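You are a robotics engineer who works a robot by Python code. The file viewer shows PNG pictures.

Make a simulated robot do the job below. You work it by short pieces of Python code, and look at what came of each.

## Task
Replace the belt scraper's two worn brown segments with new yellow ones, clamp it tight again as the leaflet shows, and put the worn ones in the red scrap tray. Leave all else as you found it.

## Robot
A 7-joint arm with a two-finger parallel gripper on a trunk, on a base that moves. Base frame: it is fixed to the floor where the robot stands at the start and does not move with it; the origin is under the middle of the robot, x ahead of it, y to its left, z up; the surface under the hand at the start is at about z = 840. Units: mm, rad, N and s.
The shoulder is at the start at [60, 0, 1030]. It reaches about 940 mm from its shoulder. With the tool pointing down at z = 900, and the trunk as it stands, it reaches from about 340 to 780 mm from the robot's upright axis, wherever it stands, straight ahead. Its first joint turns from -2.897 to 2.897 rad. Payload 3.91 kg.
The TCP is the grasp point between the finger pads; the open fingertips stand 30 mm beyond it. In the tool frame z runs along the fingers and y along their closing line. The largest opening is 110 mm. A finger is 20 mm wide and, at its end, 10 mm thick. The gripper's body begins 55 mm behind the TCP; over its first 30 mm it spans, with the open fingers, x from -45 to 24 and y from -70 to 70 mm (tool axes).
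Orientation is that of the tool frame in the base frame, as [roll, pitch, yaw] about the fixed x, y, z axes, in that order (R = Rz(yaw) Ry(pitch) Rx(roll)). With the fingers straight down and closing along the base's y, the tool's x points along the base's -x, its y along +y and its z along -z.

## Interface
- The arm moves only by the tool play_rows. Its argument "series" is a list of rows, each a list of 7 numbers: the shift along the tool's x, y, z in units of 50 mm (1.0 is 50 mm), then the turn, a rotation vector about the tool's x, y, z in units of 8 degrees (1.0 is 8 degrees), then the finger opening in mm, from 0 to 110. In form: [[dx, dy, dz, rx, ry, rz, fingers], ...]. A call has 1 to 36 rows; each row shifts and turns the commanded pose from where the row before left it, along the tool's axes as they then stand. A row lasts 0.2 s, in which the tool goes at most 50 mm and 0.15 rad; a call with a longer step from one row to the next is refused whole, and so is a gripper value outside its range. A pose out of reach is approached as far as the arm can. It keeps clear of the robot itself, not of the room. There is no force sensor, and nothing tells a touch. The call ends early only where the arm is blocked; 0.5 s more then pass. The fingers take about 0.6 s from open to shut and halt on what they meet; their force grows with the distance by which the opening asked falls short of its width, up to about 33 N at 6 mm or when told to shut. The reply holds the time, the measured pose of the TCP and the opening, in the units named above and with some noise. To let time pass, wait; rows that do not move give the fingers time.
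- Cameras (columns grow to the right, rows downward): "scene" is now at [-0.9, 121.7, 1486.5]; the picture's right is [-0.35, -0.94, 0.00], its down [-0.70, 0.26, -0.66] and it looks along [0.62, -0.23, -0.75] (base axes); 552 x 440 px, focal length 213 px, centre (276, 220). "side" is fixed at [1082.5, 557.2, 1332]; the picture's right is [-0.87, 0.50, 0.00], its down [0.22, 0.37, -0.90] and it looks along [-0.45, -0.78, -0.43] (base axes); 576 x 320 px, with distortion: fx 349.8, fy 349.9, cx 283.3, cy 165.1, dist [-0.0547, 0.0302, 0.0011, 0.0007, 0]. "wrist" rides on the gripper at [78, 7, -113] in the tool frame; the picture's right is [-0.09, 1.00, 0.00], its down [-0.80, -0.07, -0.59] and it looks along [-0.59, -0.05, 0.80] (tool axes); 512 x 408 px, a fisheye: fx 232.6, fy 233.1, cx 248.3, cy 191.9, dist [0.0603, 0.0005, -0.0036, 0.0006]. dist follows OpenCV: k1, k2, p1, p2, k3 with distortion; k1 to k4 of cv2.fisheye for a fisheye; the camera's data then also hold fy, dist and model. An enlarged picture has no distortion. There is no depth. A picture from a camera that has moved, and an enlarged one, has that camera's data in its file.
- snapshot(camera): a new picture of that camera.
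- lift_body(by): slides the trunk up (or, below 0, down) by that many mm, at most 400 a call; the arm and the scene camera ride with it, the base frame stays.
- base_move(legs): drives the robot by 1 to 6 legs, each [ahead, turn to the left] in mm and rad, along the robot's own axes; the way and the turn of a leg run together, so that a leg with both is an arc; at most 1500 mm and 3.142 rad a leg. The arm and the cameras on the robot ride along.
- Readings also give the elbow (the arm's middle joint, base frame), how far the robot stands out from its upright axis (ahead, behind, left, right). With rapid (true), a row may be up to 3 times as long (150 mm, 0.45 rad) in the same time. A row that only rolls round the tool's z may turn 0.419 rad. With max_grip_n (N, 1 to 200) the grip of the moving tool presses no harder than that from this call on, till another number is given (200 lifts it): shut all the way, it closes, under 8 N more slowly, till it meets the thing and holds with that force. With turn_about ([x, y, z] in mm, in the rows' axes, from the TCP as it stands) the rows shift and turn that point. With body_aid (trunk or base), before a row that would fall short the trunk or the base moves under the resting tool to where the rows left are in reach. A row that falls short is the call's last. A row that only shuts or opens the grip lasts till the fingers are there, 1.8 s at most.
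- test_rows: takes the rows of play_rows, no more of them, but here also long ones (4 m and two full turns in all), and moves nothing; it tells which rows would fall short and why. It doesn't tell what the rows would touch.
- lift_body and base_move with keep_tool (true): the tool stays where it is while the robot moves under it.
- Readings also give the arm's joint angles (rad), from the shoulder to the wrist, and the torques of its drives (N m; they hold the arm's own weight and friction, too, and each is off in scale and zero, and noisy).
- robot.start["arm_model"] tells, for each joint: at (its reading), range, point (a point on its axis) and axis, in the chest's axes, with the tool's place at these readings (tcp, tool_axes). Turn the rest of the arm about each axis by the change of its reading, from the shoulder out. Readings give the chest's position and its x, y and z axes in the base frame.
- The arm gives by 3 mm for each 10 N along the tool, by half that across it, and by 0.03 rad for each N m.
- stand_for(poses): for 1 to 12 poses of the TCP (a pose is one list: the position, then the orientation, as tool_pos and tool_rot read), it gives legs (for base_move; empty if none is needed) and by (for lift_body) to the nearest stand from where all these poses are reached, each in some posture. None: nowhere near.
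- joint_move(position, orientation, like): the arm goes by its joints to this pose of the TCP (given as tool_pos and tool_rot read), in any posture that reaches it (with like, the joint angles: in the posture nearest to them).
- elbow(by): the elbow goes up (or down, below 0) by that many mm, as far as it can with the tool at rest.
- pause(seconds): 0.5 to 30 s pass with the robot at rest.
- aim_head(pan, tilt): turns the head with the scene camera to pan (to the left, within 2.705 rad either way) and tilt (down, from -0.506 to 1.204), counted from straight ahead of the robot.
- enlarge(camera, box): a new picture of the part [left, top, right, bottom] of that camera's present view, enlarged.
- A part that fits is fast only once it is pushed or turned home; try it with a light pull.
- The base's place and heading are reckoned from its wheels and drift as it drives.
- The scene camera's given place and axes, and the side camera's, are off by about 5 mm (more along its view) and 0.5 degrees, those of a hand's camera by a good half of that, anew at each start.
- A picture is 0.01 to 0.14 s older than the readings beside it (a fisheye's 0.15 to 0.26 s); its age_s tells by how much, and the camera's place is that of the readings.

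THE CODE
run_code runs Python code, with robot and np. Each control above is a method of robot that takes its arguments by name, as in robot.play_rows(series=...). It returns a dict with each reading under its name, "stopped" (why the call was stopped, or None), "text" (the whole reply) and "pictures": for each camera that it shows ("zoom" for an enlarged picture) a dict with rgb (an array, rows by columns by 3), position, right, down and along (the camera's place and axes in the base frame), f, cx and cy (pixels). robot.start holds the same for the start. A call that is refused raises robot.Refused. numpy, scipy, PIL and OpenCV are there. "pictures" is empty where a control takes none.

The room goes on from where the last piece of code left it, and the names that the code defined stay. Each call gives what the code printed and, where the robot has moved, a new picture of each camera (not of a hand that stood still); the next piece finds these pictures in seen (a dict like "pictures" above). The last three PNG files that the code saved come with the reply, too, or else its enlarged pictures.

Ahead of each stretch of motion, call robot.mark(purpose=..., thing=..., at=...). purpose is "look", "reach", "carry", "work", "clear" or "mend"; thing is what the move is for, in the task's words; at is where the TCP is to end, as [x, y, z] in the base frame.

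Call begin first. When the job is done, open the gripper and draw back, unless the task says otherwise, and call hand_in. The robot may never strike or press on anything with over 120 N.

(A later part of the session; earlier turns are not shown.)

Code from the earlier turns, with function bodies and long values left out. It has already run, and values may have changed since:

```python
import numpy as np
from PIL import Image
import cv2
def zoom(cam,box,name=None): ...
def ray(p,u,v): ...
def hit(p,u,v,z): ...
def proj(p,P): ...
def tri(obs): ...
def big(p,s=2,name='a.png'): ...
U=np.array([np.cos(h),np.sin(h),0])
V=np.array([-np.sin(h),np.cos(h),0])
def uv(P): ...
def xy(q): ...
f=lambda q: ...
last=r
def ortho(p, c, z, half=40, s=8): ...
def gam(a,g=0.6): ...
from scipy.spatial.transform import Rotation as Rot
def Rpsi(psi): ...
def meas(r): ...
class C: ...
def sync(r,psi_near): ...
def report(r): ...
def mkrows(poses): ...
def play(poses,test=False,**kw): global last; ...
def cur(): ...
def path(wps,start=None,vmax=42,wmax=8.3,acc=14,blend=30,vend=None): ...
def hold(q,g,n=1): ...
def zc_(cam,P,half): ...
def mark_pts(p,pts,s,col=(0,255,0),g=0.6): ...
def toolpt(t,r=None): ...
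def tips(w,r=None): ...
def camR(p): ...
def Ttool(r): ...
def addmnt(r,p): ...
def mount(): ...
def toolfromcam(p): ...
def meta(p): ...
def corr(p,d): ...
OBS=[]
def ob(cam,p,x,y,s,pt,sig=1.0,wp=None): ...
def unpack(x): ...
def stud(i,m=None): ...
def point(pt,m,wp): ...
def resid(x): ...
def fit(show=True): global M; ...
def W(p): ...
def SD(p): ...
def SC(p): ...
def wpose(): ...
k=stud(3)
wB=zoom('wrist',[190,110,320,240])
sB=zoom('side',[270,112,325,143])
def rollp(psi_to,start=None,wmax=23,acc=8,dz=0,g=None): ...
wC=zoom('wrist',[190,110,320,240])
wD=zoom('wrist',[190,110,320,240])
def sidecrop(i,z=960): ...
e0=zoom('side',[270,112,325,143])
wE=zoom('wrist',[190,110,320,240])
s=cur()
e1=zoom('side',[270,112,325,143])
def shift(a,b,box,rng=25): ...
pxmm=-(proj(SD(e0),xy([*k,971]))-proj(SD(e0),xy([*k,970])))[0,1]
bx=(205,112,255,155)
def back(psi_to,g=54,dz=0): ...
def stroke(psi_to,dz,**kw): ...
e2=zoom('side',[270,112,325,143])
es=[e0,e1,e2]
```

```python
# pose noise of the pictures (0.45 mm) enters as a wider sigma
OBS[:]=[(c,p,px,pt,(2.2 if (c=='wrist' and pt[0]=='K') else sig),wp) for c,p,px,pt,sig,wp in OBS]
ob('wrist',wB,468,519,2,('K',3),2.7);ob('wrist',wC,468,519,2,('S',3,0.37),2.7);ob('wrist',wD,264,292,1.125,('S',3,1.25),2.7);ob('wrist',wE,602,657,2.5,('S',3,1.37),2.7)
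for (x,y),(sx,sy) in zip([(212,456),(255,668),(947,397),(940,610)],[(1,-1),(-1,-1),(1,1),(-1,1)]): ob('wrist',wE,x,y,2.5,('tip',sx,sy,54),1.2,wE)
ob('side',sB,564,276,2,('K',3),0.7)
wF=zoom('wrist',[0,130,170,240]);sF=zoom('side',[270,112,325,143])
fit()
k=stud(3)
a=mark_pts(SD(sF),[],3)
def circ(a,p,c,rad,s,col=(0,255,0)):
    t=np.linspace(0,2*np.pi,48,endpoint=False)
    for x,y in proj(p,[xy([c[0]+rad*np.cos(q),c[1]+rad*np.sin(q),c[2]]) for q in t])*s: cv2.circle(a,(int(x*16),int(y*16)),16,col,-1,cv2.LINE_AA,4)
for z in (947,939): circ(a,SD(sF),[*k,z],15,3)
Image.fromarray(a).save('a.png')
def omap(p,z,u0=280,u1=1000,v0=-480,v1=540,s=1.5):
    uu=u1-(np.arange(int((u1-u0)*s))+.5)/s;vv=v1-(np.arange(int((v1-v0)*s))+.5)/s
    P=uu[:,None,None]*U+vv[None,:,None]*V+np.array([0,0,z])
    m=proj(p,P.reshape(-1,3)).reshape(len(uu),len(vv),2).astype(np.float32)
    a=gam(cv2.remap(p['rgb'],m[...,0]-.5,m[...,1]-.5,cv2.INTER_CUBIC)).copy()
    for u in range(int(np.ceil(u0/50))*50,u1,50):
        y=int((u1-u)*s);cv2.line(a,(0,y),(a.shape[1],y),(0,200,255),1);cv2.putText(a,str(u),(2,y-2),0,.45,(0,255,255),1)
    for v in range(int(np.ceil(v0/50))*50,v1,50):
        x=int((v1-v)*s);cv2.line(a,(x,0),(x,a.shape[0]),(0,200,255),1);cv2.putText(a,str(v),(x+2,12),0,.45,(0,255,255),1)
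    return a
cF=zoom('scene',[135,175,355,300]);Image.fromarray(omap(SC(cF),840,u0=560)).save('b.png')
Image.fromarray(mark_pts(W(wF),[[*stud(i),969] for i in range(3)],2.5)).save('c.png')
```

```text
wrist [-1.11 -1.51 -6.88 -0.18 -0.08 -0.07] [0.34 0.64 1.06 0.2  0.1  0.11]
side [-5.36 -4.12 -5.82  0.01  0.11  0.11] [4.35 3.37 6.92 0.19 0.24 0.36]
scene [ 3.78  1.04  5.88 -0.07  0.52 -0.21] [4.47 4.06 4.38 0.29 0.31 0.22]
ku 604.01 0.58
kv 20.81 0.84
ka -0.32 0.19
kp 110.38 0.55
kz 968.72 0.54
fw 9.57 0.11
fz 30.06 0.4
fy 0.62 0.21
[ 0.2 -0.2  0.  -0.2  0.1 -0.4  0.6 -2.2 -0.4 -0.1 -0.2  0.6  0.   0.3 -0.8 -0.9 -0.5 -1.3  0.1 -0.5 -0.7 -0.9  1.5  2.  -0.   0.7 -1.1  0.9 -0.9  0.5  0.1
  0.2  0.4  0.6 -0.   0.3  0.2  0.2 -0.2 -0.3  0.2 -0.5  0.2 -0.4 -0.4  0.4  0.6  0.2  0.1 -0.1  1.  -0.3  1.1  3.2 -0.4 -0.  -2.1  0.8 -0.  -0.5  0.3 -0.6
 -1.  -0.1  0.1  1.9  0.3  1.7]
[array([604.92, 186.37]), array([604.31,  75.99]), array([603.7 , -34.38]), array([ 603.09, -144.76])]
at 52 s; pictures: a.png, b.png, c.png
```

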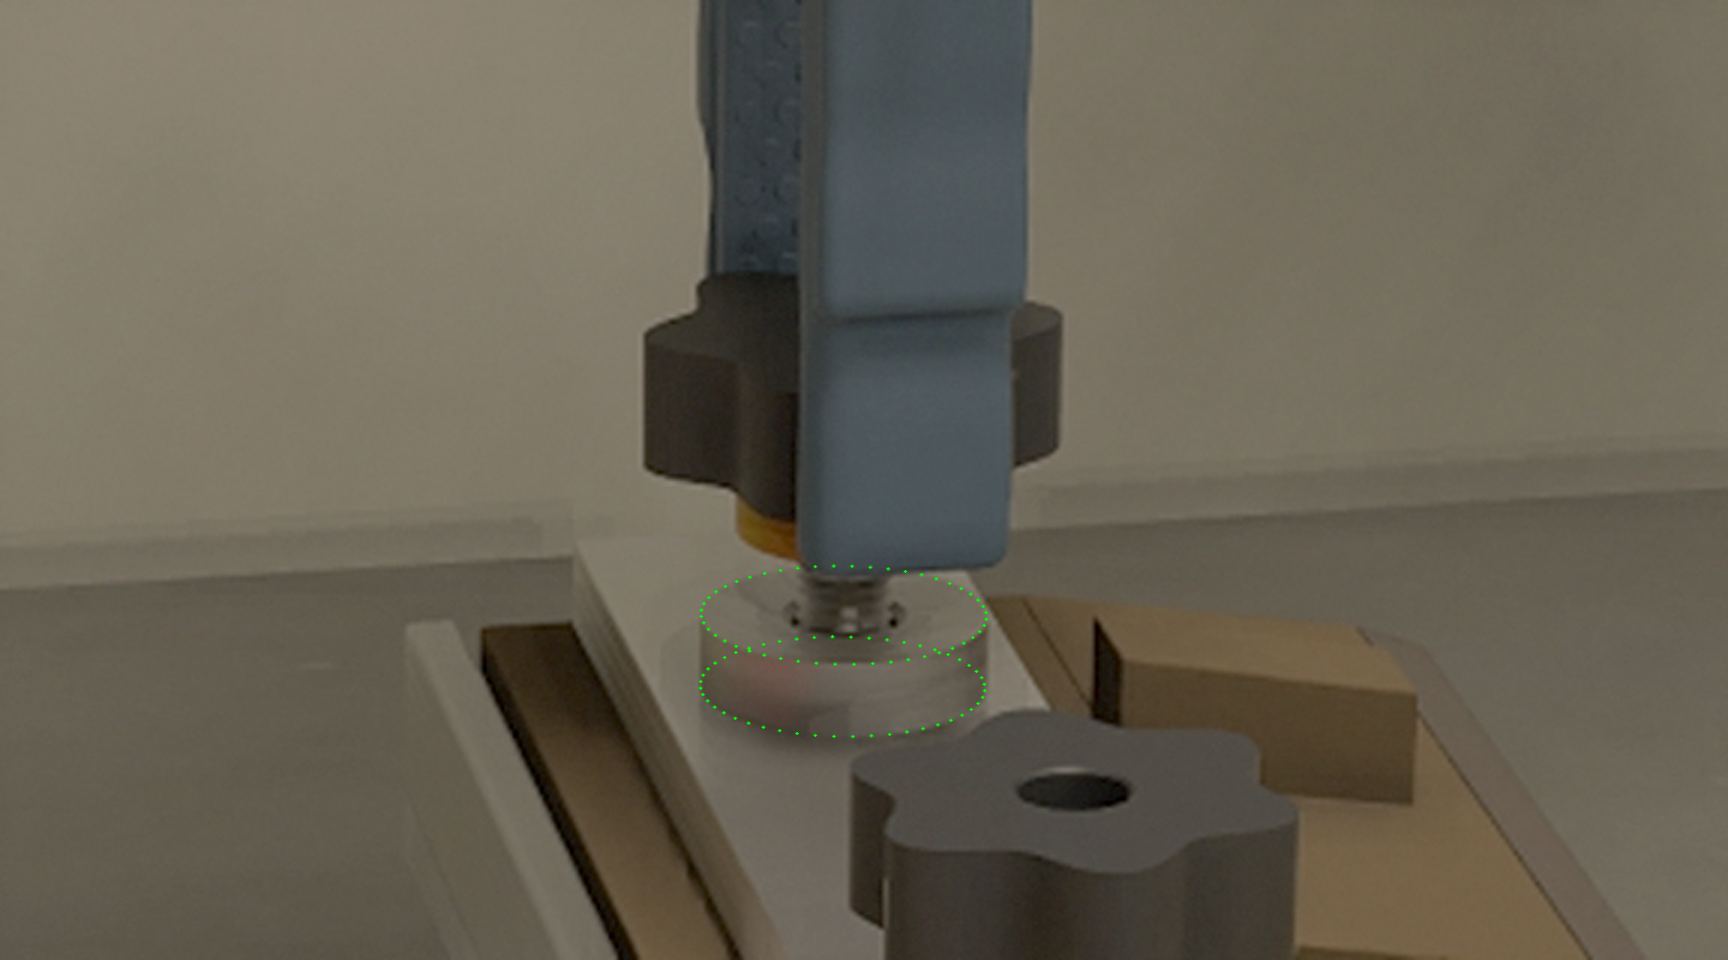

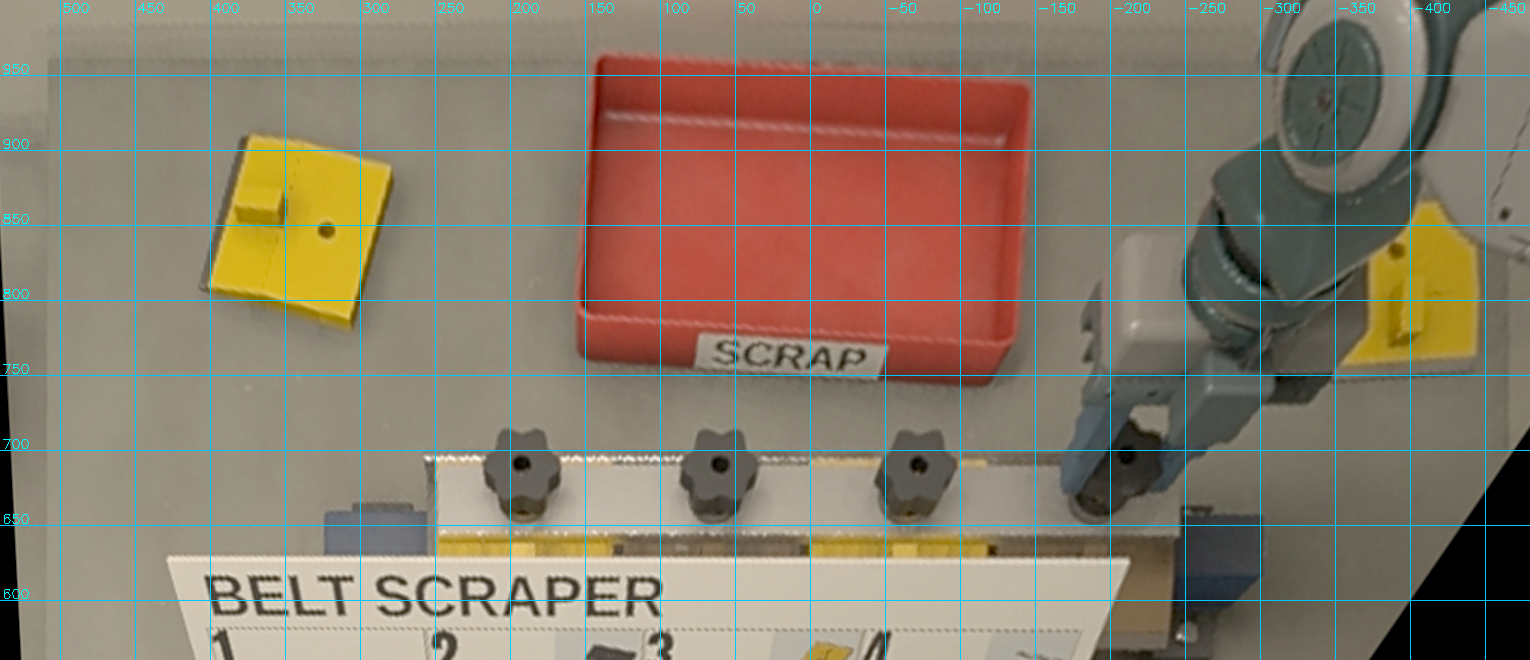

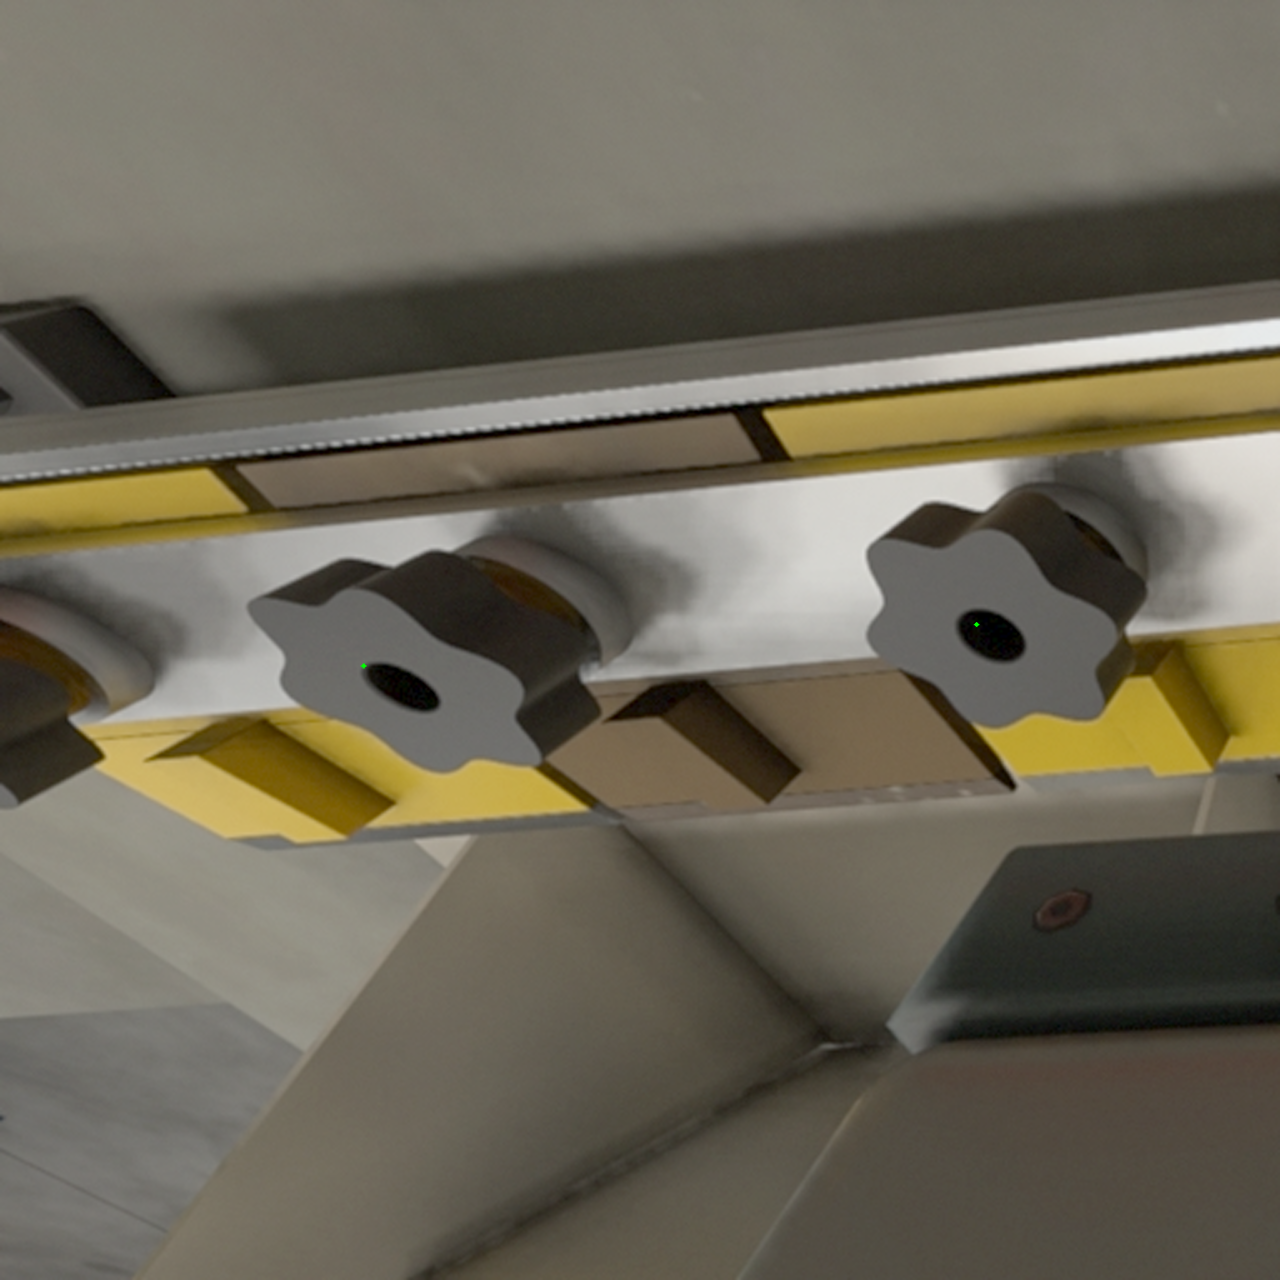

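```python
ob('wrist',wF,992,635,2.5,('K',2),2.0);ob('wrist',wF,401,687,2.5,('K',1),3.0)
C.p=C.p+np.array([-1.5,-0.2,0.6])
KP={3:[718,-238,270]}
robot.mark(purpose='carry',thing='clamp knob 4 to a place on the table',at=list(xy([718,-238,875])))
ps=path([[*C.p[:2],1020,360,0],[718,-238,1000,285,0],[718,-238,875,270,0]],blend=[18,60],acc=10,vend=3)
print(len(ps));r=play(ps);wpose()
sG=zc_('side',[718,-238,860],25);wG=zoom('wrist',[190,110,320,240])
a=mark_pts(SD(sG),[],2);circ(a,SD(sG),[718,-238,840],11,2)
Image.fromarray(a).save('a.png');Image.fromarray(mark_pts(W(wG),[[718,-238,862]],1.5)).save('b.png')
```

```text
17
t 55.9 meas [ 718.55 -238.01  874.5 ] psi 270.22 err [ 0.55 -0.01 -0.5 ] tilt [-0.21  0.06] w 38.4 stop None
   q [1.096, 1.237, 0.92, 1.564, -1.152, 0.965, -1.354] tq [-0.32, -28.51, 6.15, -2.47, 0.18, -0.03, 0.08] elbow [ 424.71 -268.5  1265.1 ] chest z 1164.1
   campose [ 717.8  -236.75  875.27] psi 270.15 err [-0.2   1.25  0.27] tilt [-0.08  0.05] cam [ 710.91 -314.32  988.3 ]
at 56 s; pictures: scene, wrist, side, a.png, b.png
```

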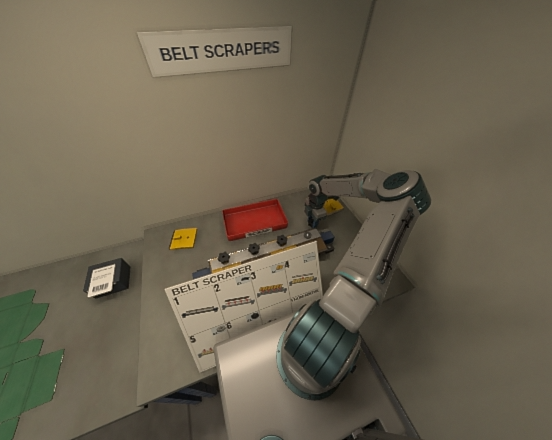

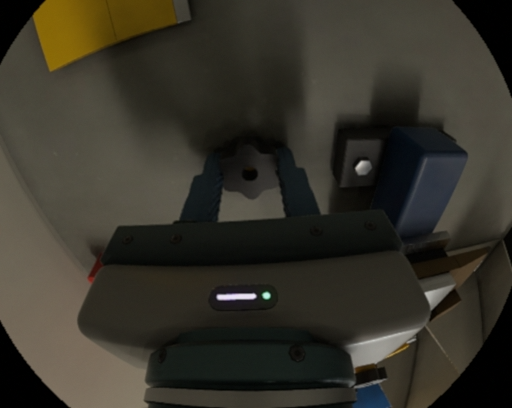

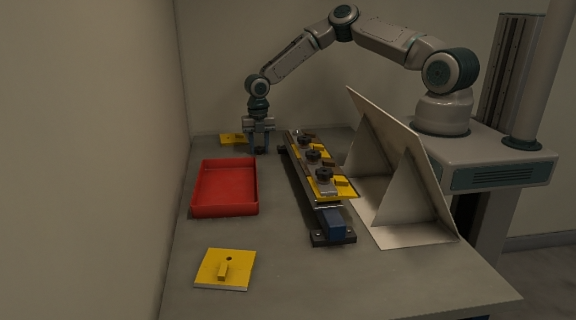

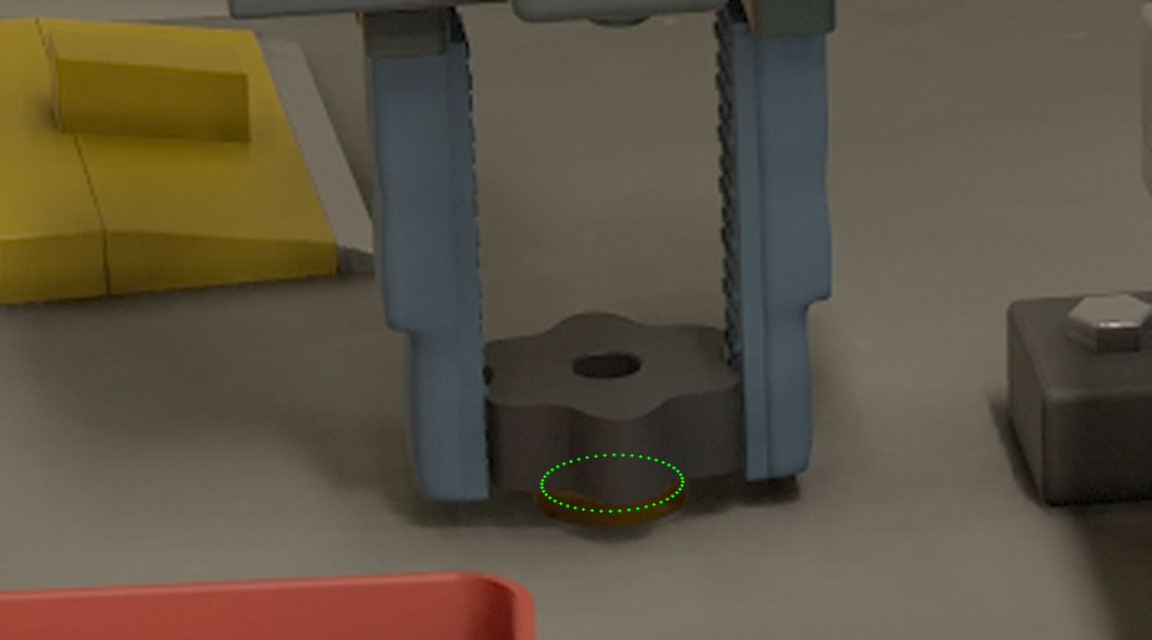

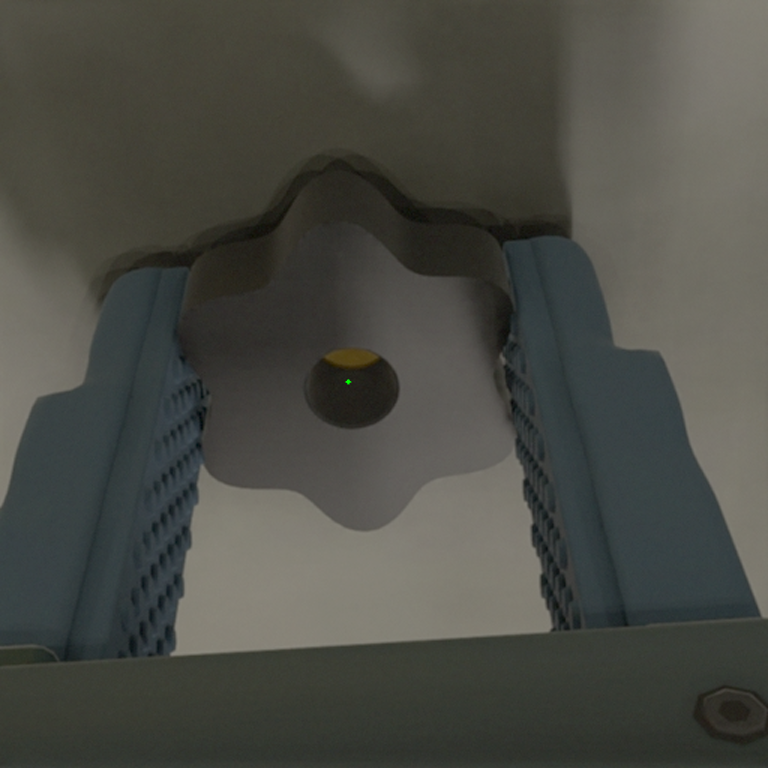

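```python
robot.mark(purpose='clear',thing='clamp knob 4',at=list(xy([718,-238,875])))
r=play(hold(cur(),52))
sG2=zc_('side',[718,-238,860],25);print('drop px',shift(sG,sG2,(270,165,340,215),15))
AM=robot.start['arm_model']
def fk(q,chest=None):
    Rc=np.array(last['chest axes']).T;pc=np.array(last['chest position']) if chest is None else chest
    R=np.eye(3);t=np.zeros(3);pts=[];axs=[]
    for i in range(7):
        a=np.array(AM['axis'][i]);a=a/np.linalg.norm(a);p0=np.array(AM['point'][i])
        pts.append(R@p0+t);axs.append(R@a)
        Ri=Rot.from_rotvec(a*(q[i]-AM['at'][i])).as_matrix()
        t=t+R@(p0-Ri@p0);R=R@Ri
    tcp=R@np.array(AM['tcp'])+t;Rt=R@np.array(AM['tool_axes']).T
    return [Rc@p+pc for p in pts],[Rc@a for a in axs],Rc@tcp+pc,Rc@Rt
def simik(poses,q=None,wt=np.ones(7)):
    q=np.array(last['joint angles'] if q is None else q,float);out=[]
    for P in poses:
        for it in range(6):
            pts,axs,t,R=fk(q)
            J=np.array([np.r_[np.cross(a,t-p)/1000,a] for p,a in zip(pts,axs)]).T
            e=np.r_[(xy(P[:3])-t)/1000,Rot.from_matrix(Rpsi(P[3])@R.T).as_rotvec()]
            Wi=np.diag(wt);q=q+Wi@J.T@np.linalg.solve(J@Wi@J.T+1e-6*np.eye(6),e)*(0.34 if it<2 else 1)
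        out.append(q.copy())
    return out
print(uv(fk(last['joint angles'])[2]),uv(fk(last['joint angles'])[0][3]))
qq=simik(rollp(360,start=[603,-144,983,0,0]),q=[0.487,0.51,0.03,2.131,-0.031,0.501,2.709]);print(qq[-1],'seen [1.417,1.07,1.306,2.135,-1.25,1.101,-2.578]')
qq=simik(path([[603,-144,1020,360,0],[718,-238,1000,285,0],[718,-238,875,270,0]],start=[603,-144,991,360,0]),q=[1.428,1.079,1.333,2.131,-1.248,1.131,-2.576]);print(qq[-1],last['joint angles'])
```

```text
t 56.4 meas [ 718.68 -238.07  874.4 ] psi 270.10 err [ 0.68 -0.07 -0.6 ] tilt [-0.15  0.11] w 52.3 stop None
   q [1.096, 1.237, 0.92, 1.562, -1.152, 0.965, -1.354] tq [0.25, -27.8, 6.5, -2.27, 0.05, -0.04, -0.04] elbow [ 424.71 -268.5  1265.1 ] chest z 1164.1
drop px [-0.47  0.05  0.98]
[ 718.74 -237.4   875.28] [ 421.95 -268.5  1267.06]
[ 1.41  1.07  1.3   2.13 -1.25  1.1  -2.57] seen [1.417,1.07,1.306,2.135,-1.25,1.101,-2.578]
[ 1.1   1.24  0.93  1.56 -1.17  0.97 -1.35] [1.096, 1.237, 0.92, 1.562, -1.152, 0.965, -1.354]
at 56 s; pictures: scene, wrist, side, 097_zoom.png
```

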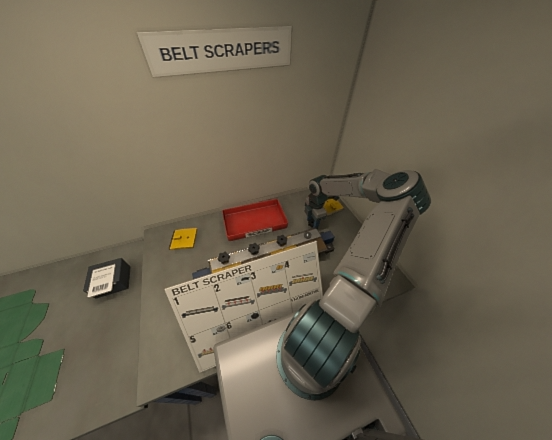

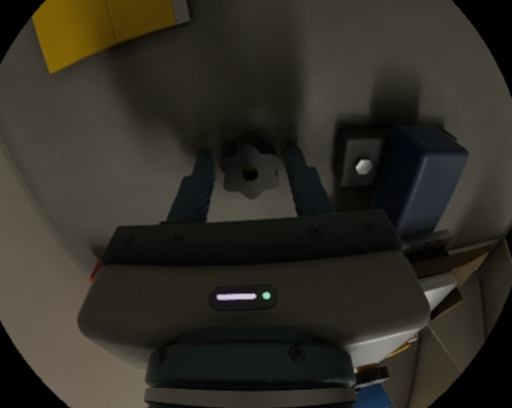

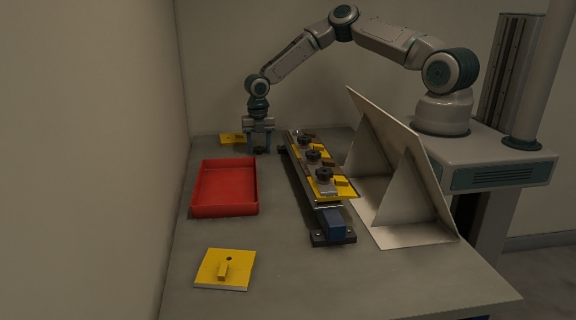

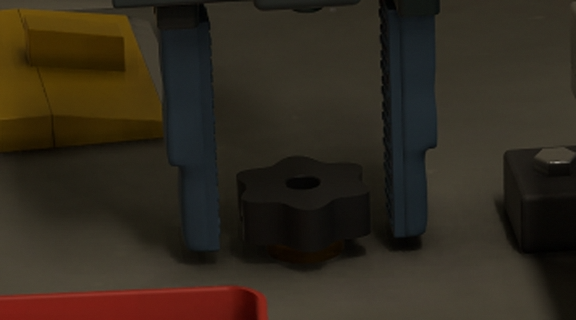

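```python
def boxpts(u0,u1,v0,v1,z0,z1,d=6):
    us,vs,zs=[np.linspace(a,b,max(2,int((b-a)/d)+1)) for a,b in((u0,u1),(v0,v1),(z0,z1))]
    G=np.array(np.meshgrid(us,vs,zs,indexing='ij')).reshape(3,-1).T
    return G[(G[:,0]==u0)|(G[:,0]==u1)|(G[:,1]==v0)|(G[:,1]==v1)|(G[:,2]==z1)]
def cylpts(c,r,z0,z1):
    return np.array([[c[0]+rr*np.cos(t),c[1]+rr*np.sin(t),z] for t in np.linspace(0,6.28,24) for z,rr in ((z0,r),((z0+z1)/2,r),(z1,r),(z1,r/2))])
OB={}
OB['leaflet']=np.array([[318+154*t,v,840+265*t] for t in np.r_[np.linspace(0,.7,8),np.linspace(.75,1,9)] for v in np.linspace(-88,340,55)])
OB['wall_r']=np.array([[u,-463,z] for u in range(100,980,15) for z in range(850,1500,15)],float)
OB['wall_b']=np.array([[965,v,z] for v in range(-460,560,15) for z in range(850,1300,15)],float)
OB['scraper']=np.vstack([boxpts(530,642,-204,246,895,930,8),boxpts(583,625,-262,302,860,898,8),boxpts(553,655,-247,-207,840,862,8),boxpts(553,655,249,289,840,862,8)])
OB['bar']=boxpts(584,624,-198,240,929,939)
cs=np.array([[760,156],[743,-120],[908,-130],[925,146],[760,156]],float)
OB['tray']=np.array([[*(cs[i]+(cs[i+1]-cs[i])*t),z] for i in range(4) for t in np.linspace(0,1,45) for z in (860,881)])
for i in range(3): OB['knob%d'%i]=cylpts(stud(i),22,955,969)
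OB['knob3']=cylpts([718,-238],22,848,862)
for i in range(4): OB['lug%d'%i]=boxpts(544,579,stud(i)[1]-7,stud(i)[1]+7,929,944,5)
def sdbox(P,lo,hi):
    d=np.maximum(np.array(lo)-P,P-np.array(hi));return np.linalg.norm(np.maximum(d,0),axis=1)+np.minimum(d.max(1),0)
def sdcap(P,a,b,r):
    t=np.clip((P-a)@(b-a)/((b-a)@(b-a)),0,1);return np.linalg.norm(P-a-t[:,None]*(b-a),axis=1)-r
def check(poses,thr=25,q=None,held=None,skip=()):
    qs=simik(poses,q);best={}
    for n,(P,q) in enumerate(zip(poses,qs)):
        pts,_,_,_=fk(q);sh,el,wr_=uv(pts[1]),uv(pts[3]),uv(pts[5]);a=np.radians(P[3]);w=max(P[4],held[2] if held else 0)
        Rt=np.array([[np.cos(a),np.sin(a),0],[np.sin(a),-np.cos(a),0],[0,0,-1]])
        for name,O in OB.items():
            if name in skip: continue
            T=(O-np.array(P[:3]))@Rt.T;Ta=np.c_[T[:,0],abs(T[:,1]),T[:,2]]
            ds=dict(upper=sdcap(O,sh,el,60),fore=sdcap(O,el,wr_,52),wrist=sdcap(O,wr_,np.array(P[:3])+[0,0,150],48),hand=np.minimum(sdbox(T,[-24,-66,-108],[24,66,-55]),sdbox(T,[-45,-20,-100],[0,20,-55])),cam=sdbox(T,[30,-8,-152],[108,22,-110]),
                    fing=np.minimum(sdbox(Ta,[-10,w/2,0],[10,w/2+10,30]),sdbox(Ta,[-12,w/2,-55],[12,w/2+15,4])))
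            if held: ds['held']=sdbox(T,held[0],held[1])
            for pn,d in ds.items():
                m=d.min()
                if m<best.get((pn,name),(1e9,))[0]: best[(pn,name)]=(m,n)
    print('rows',len(poses),'close:',', '.join('%s-%s %.0f@%d'%(*k_,*v) for k_,v in sorted(best.items(),key=lambda x:x[1][0]) if v[0]<thr))
    Q=np.array(qs);rg=np.array(AM['range']);print('  q end',Q[-1],'limit margin',np.minimum(Q-rg[:,0],rg[:,1]-Q).min(0),'elbow end',uv(fk(Q[-1])[0][3]))
    return qs
k=stud(3)
ps=path([[718,-238,1000,255,52],[*k,1010,185,44],[*k,990,180,44]],blend=[55,15],acc=12,vend=4)
check(ps)
robot.mark(purpose='reach',thing='washer on stud 4',at=list(xy([*k,970.3])))
r=play(ps);wpose()
wH=zoom('wrist',[190,100,320,230]);sH=zoom('side',[270,112,325,143])
a=mark_pts(W(wH),[[*k,955]],2);circ(a,W(wH),[*k,947.2],15,2);Image.fromarray(a).save('a.png')
a=mark_pts(SD(sH),[[*k,955]],2);Image.fromarray(a).save('b.png')
```

```text
rows 16 close: fing-knob3 4@0, hand-scraper 15@0, fing-bar 21@15
  q end [ 1.12  0.65  0.81  2.13 -0.77  0.68  0.22] limit margin [1.67 0.83 1.55 0.44 1.72 0.94 1.66] elbow end [ 361.73 -171.   1450.05]
t 59.9 meas [ 602.33 -144.82  990.9 ] psi 180.20 err [-0.76 -0.06  0.9 ] tilt [0.06 0.15] w 45.0 stop None
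   q [1.131, 0.66, 0.822, 2.129, -0.785, 0.688, 0.225] tq [-0.05, -19.47, 3.3, -3.57, 0.12, 0.01, 0.05] elbow [ 359.97 -173.36 1449.7 ] chest z 1164.4
   campose [ 602.07 -145.17  991.63] psi 180.29 err [-1.03 -0.42  1.63] tilt [-0.05  0.04] cam [ 524.67 -138.43 1104.9 ]
at 60 s; pictures: scene, wrist, side, a.png, b.png
```

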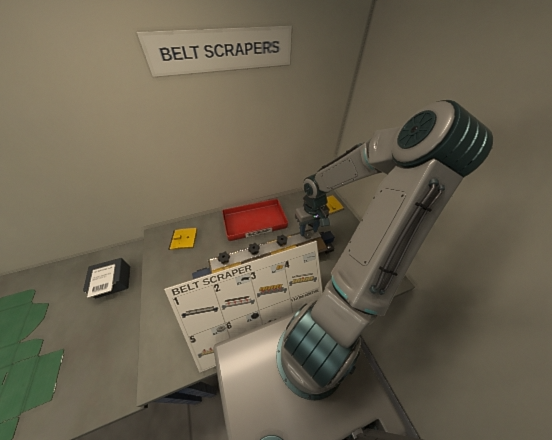

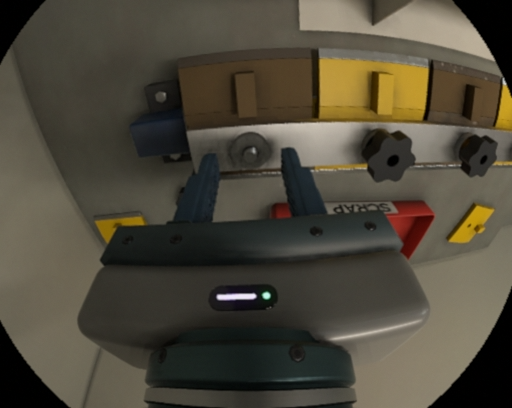

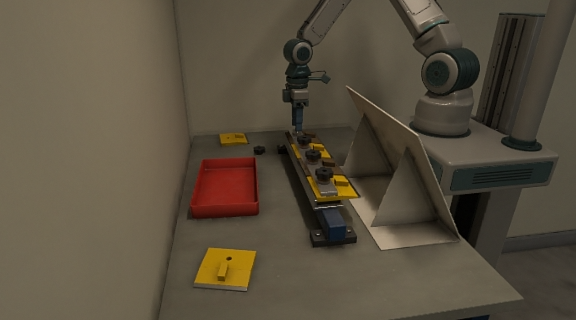

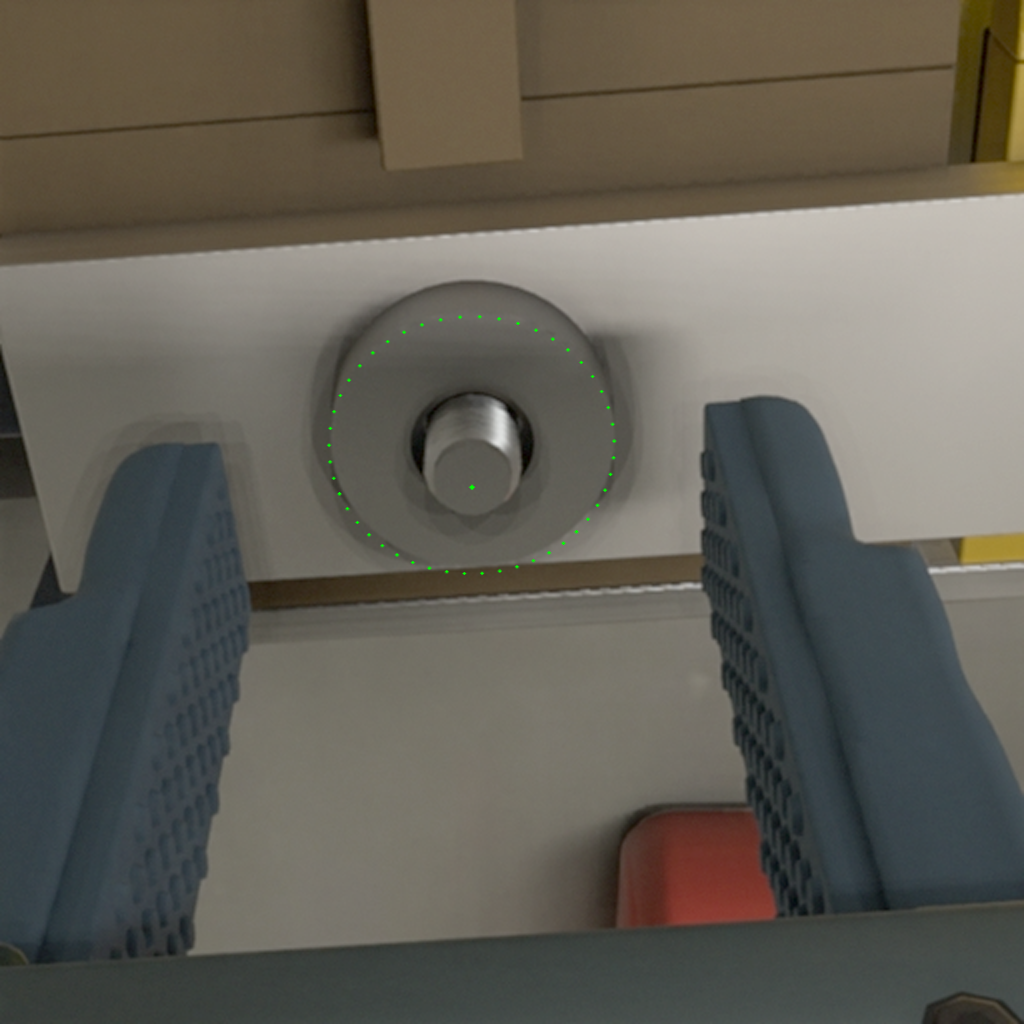

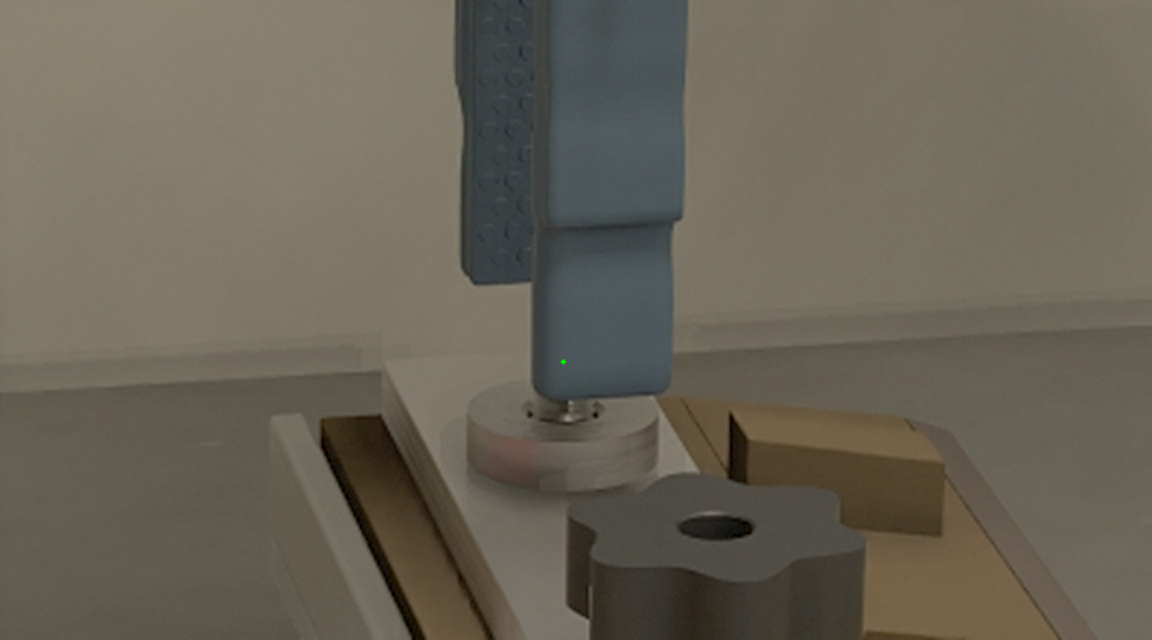

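```python
wH2=zoom('wrist',[350,90,510,230]);Image.fromarray(mark_pts(W(wH2),[[*stud(i),969] for i in range(3)],2)).save('c.png')
ob('wrist',wH,473,438,2,('S',3,-21.7),2.5)
ps=path([[*k,970,180,42]],vmax=12,acc=8,vend=3)
r=play(ps+hold(ps[-1],0));wpose()
wI=zoom('wrist',[190,100,320,230]);Image.fromarray(mark_pts(W(wI),[],1.5)).save('a.png')
WP={3:[790,-240,105]}
assert 26<r['gripper_width']<31
robot.mark(purpose='carry',thing='washer 4 to a place on the table',at=list(xy([790,-240,871])))
ps=path([[*k,1010,180,0],[790,-240,985,118,0],[790,-240,871.3,105,0]],blend=[16,70],acc=10,vend=3)
check(ps);r=play(ps)
sI=zc_('side',[790,-240,850],25)
robot.mark(purpose='clear',thing='washer 4',at=list(xy([790,-240,871])))
r=play(hold(cur(),42));sI2=zc_('side',[790,-240,850],25);wI2=zoom('wrist',[190,100,320,230]);wpose()
Image.fromarray(np.hstack([mark_pts(W(wI2),[[790,-240,848]],1.25),np.vstack([gam(sI['rgb']),gam(sI2['rgb'])])])).save('b.png')
```

```text
t 61.5 meas [ 604.37 -144.27  971.2 ] psi 180.08 err [1.28 0.48 1.2 ] tilt [-0.06  0.15] w 28.8 stop None
   q [1.091, 0.693, 0.77, 2.131, -0.826, 0.649, 0.26] tq [0.03, -19.85, 3.3, -3.13, 0.13, -0.06, 0.01] elbow [ 373.83 -180.45 1442.9 ] chest z 1164.4
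   campose [ 603.02 -144.69  970.86] psi 180.17 err [-0.07  0.07  0.86] tilt [0.01 0.1 ] cam [ 525.35 -137.96 1084.  ]
rows 15 close: fing-bar 6@0, fing-lug3 14@0, fing-scraper 15@0
  q end [ 0.71  1.16  0.43  1.26 -0.54  0.84  1.16] limit margin [1.72 0.9  1.72 0.43 2.04 1.05 1.84] elbow end [ 513.09 -179.83 1285.28]
t 65.0 meas [ 790.27 -239.05  871.7 ] psi 105.42 err [0.27 0.95 0.4 ] tilt [0.08 0.26] w 28.8 stop None
   q [0.703, 1.155, 0.426, 1.255, -0.529, 0.841, 1.148] tq [0.24, -32.06, 3.01, -3.88, 0.07, 0.02, 0.03] elbow [ 517.35 -179.07 1285.9 ] chest z 1164.2
t 65.5 meas [ 790.51 -238.85  871.6 ] psi 105.42 err [0.51 1.15 0.3 ] tilt [-0.03  0.23] w 42.1 stop None
   q [0.703, 1.157, 0.426, 1.253, -0.527, 0.843, 1.148] tq [0.18, -31.04, 3.08, -4.48, 0.12, -0.02, 0.02] elbow [ 517.35 -179.07 1285.9 ] chest z 1164.2
   campose [ 790.   -239.22  871.34] psi 105.46 err [0.   0.78 0.04] tilt [0.03 0.19] cam [ 776.08 -162.89  984.7 ]
at 66 s; pictures: scene, wrist, side, c.png, a.png, b.png
```

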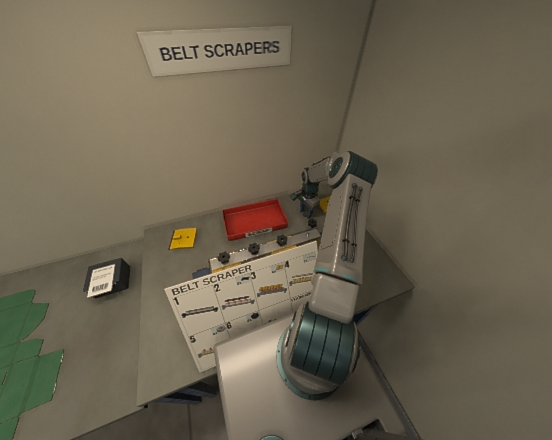

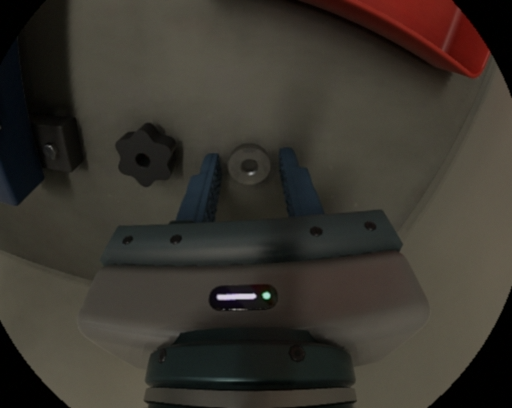

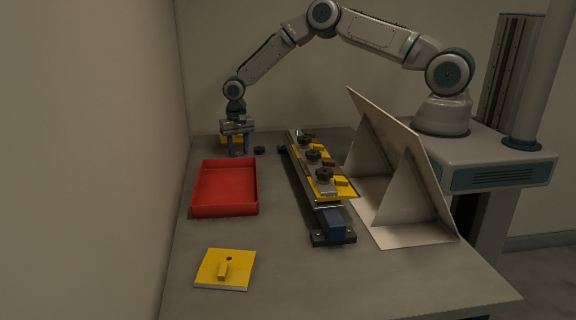

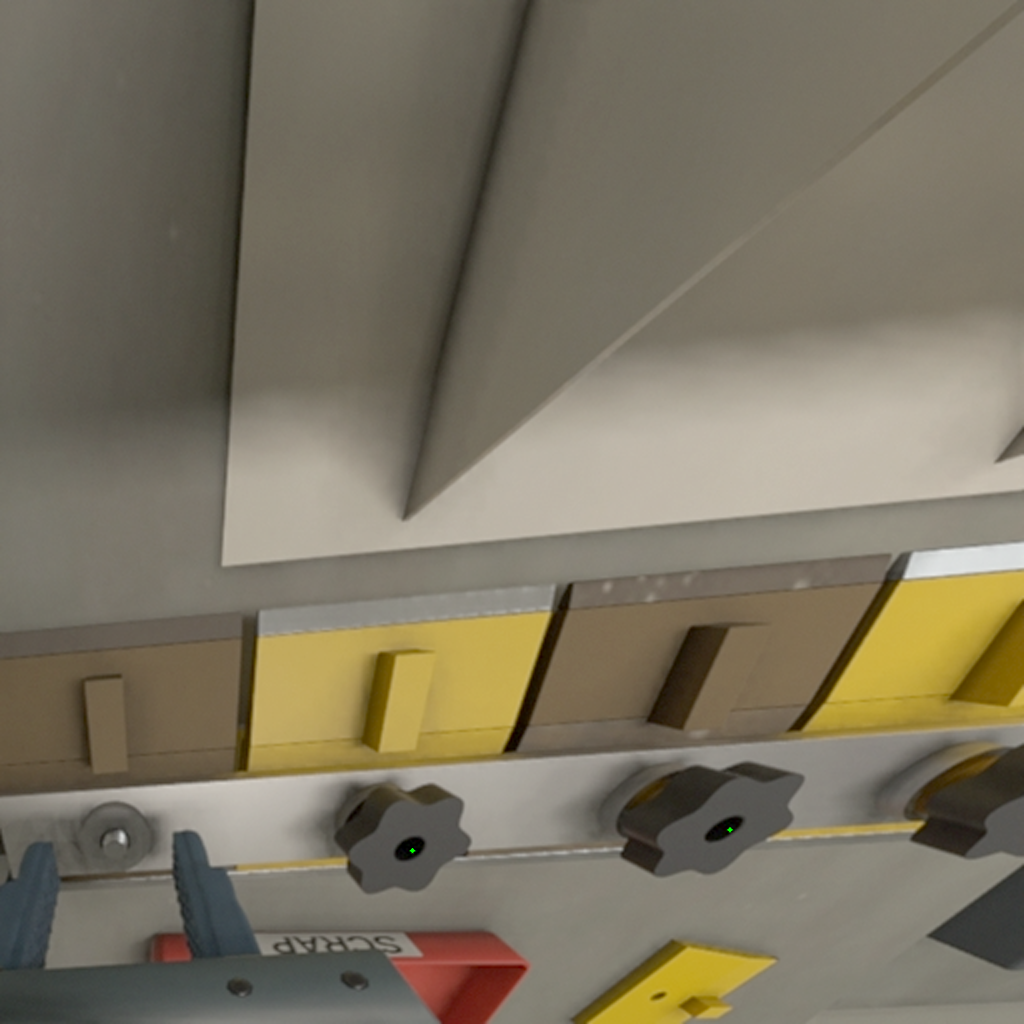

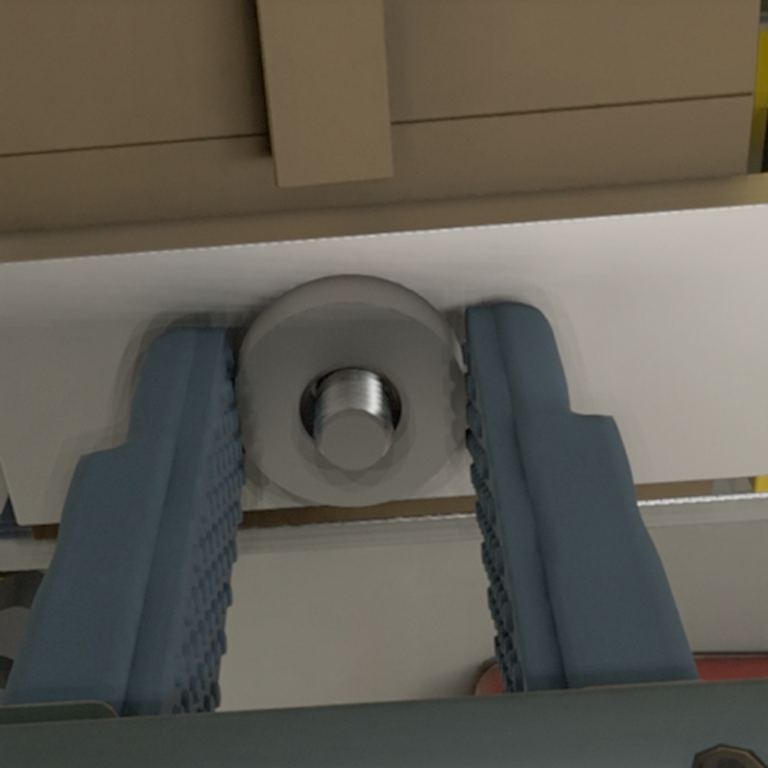

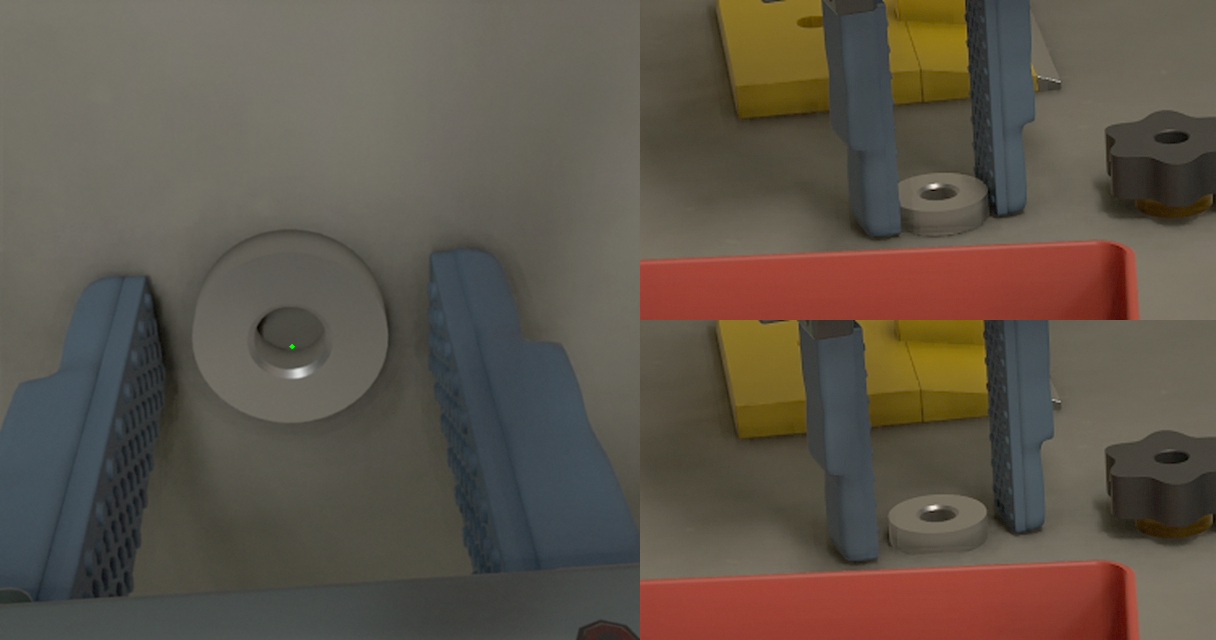

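```python
ob('wrist',wH2,410,849,2,('K',2),1.3);ob('wrist',wH2,724,829,2,('K',1),2.0);ob('wrist',wI,350,404,1.5,('S',3,-21.7),2.5)
fit(False);print(M['wrist'],[stud(i) for i in range(4)],M['kz'])
OB['wash3']=cylpts([790,-240],15,840,848)
for i in (2,1,0):
    k=stud(i)
    ps=path([[790,-240,1020,95,45],[*k,1040,32,56],[*k,982,30,56]],blend=[70,25])
    qs=check(ps,skip=['knob%d'%i])
    ps2=rollp(450,start=ps[-1],wmax=10,acc=10);qs2=check(ps2,q=qs[-1],skip=['knob%d'%i],thr=60)
    print(i,[(round(p[3]),round(q[6],2),round(uv(fk(q)[0][3])[2])) for p,q in zip(ps2,qs2)][-13::2],qs[-1][6])
```

```text
[-1.   -1.56 -7.34 -0.19 -0.11 -0.05] [array([603.91, 185.96]), array([603.55,  75.71]), array([603.2 , -34.53]), array([ 602.84, -144.77])] 968.3956701242407
rows 15 close: fing-wash3 6@0, fing-bar 13@14, fing-lug2 15@14, fing-knob3 17@0, fing-scraper 22@14
  q end [ 0.38  0.46  0.21  2.25 -0.21  0.44  2.61] limit margin [2.14 0.92 2.12 0.31 2.34 1.03 0.39] elbow end [ 419.82  -25.07 1487.42]
rows 42 close: fing-lug2 8@2, fing-bar 13@0, cam-leaflet 21@15, fing-scraper 22@0, fing-knob1 45@34
  q end [ 1.25  1.2   1.42  2.25 -1.36  1.23 -3.77] limit margin [ 1.62  0.86  1.15  0.31  1.5   0.78 -0.77] elbow end [ 377.45 -280.78 1298.16]
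2 [(330, np.float64(-1.75), 1367), (350, np.float64(-2.08), 1354), (370, np.float64(-2.42), 1342), (390, np.float64(-2.75), 1330), (410, np.float64(-3.09), 1319), (430, np.float64(-3.43), 1308), (450, np.float64(-3.77), 1298)] 2.61049276049396
rows 16 close: fing-wash3 6@0, fing-bar 13@15, fing-lug1 15@15, fing-knob3 17@0, fing-scraper 22@15
  q end [ 0.11  0.46  0.22  2.27 -0.23  0.43  2.92] limit margin [2.14 0.92 2.12 0.29 2.34 1.03 0.08] elbow end [ 428.66   30.51 1489.23]
rows 42 close: fing-lug1 8@2, fing-bar 13@0, cam-leaflet 21@15, fing-scraper 22@0, fing-knob2 45@30, fing-knob0 45@16
  q end [ 0.96  1.19  1.42  2.27 -1.36  1.22 -3.47] limit margin [ 1.9   0.87  1.14  0.29  1.5   0.78 -0.47] elbow end [ 461.71 -226.45 1298.95]
1 [(330, np.float64(-1.45), 1368), (350, np.float64(-1.78), 1355), (370, np.float64(-2.11), 1343), (390, np.float64(-2.45), 1331), (410, np.float64(-2.79), 1320), (430, np.float64(-3.13), 1309), (450, np.float64(-3.47), 1299)] 2.919385663473609
rows 19 close: fing-wash3 6@0, fing-bar 13@18, fing-lug0 14@18, fing-knob3 17@0, fing-scraper 22@18
  q end [-0.16  0.5   0.23  2.19 -0.24  0.48  3.2 ] limit margin [ 2.14  0.92  2.12  0.37  2.34  1.02 -0.2 ] elbow end [ 437.51   86.93 1481.06]
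rows 42 close: fing-lug0 8@2, fing-bar 13@0, cam-leaflet 22@15, fing-scraper 22@0, fing-knob1 44@30
  q end [ 0.65  1.22  1.42  2.19 -1.36  1.26 -3.23] limit margin [ 2.21  0.83  1.14  0.37  1.5   0.75 -0.23] elbow end [ 536.58 -144.52 1288.  ]
0 [(330, np.float64(-1.2), 1355), (350, np.float64(-1.54), 1342), (370, np.float64(-1.87), 1330), (390, np.float64(-2.21), 1319), (410, np.float64(-2.55), 1308), (430, np.float64(-2.89), 1298), (450, np.float64(-3.23), 1288)] 3.201933686749738
at 66 s; pictures: none, as the robot has not moved
```

```python
def brief(r):
    p,psi,R=meas(r);print('t %.1f'%r['time'],'err',p-C.p,'w',r['gripper_width'],'q7',r['joint angles'][6],'tq',r['joint torques'],r['stopped'])
_report=report
i=2;k=stud(i)
robot.mark(purpose='reach',thing='clamp knob 3',at=list(xy([*k,982])))
ps=path([[790,-240,1020,95,45],[*k,1040,32,56],[*k,982,30,56]],blend=[70,25],acc=12,vend=3)
r=play(ps+hold(ps[-1],0));wpose()
wJ=zoom('wrist',[190,110,320,240]);Image.fromarray(mark_pts(W(wJ),[[*k,968.5]],1.5)).save('a.png')
assert 37<r['gripper_width']<39.5
robot.mark(purpose='work',thing='unscrew clamp knob 3',at=list(xy([*k,990])))
report=brief
r=play(rollp(390,wmax=23.5,acc=6,dz=1.5))
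for n in range(3):
    b=back(30);r=play(b);r=play(stroke(390,1.5))
r=play(back(30));f0=zc_('side',[*k,960],27)
r=play(stroke(180,3.6));f1=zc_('side',[*k,960],27)
report=_report
Image.fromarray(np.hstack([mark_pts(SD(e),[],2)[:,200:950] for e in (f0,f1)])).save('b.png')
```

```text
t 70.0 meas [603.07 -35.21 983.4 ] psi 30.42 err [-0.12 -0.69  1.4 ] tilt [0.12 0.03] w 37.9 stop None
   q [0.391, 0.463, 0.216, 2.251, -0.229, 0.445, 2.618] tq [-0.43, -18.64, 1.45, -3.03, 0.42, -0.29, 0.04] elbow [ 419.24  -28.72 1487.5 ] chest z 1164.4
   campose [601.4  -34.72 981.89] psi 30.36 err [-1.79 -0.2  -0.11] tilt [ 0.08 -0.1 ] cam [ 671.65   -1.34 1094.9 ]
t 74.2 err [-0.57 -0.64  0.4 ] w 37.9 q7 -2.751 tq [0.08, -18.68, 6.44, -1.86, -0.09, 0.0, 0.03] None
t 78.5 err [ 0.87 -0.21  0.6 ] w 54.2 q7 2.634 tq [0.26, -18.56, 0.57, -2.84, 0.11, -0.02, 0.03] None
t 82.7 err [0.08 0.78 0.3 ] w 38.3 q7 -2.754 tq [0.37, -18.56, 6.48, -1.24, 0.52, 0.3, 0.1] None
t 86.9 err [-0.19  1.21  0.2 ] w 54.2 q7 2.648 tq [-0.01, -18.25, 0.53, -3.06, -0.06, -0.13, 0.06] None
t 91.1 err [ 0.28 -0.32  0.2 ] w 38.2 q7 -2.756 tq [-0.21, -18.45, 6.5, -1.72, -0.03, -0.02, -0.04] None
t 95.4 err [ 0.3 -0.1  0.1] w 54.5 q7 2.662 tq [0.35, -18.82, 0.52, -3.31, 0.01, 0.02, 0.0] None
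t 99.8 err [ 0.31  0.44 -0.1 ] w 38.2 q7 -2.758 tq [0.27, -18.38, 6.63, -1.16, 0.58, 0.29, 0.0] None
t 104.0 err [ 0.21 -0.14 -0.4 ] w 54.4 q7 2.681 tq [-0.28, -18.52, 0.88, -3.31, -0.05, -0.08, 0.0] None
t 106.4 err [-0.44 -0.7  -0.5 ] w 38.5 q7 0.59 tq [-0.25, -17.47, 3.19, -2.93, 0.14, -0.02, 0.1] None
at 106 s; pictures: scene, wrist, side, a.png, b.png
```

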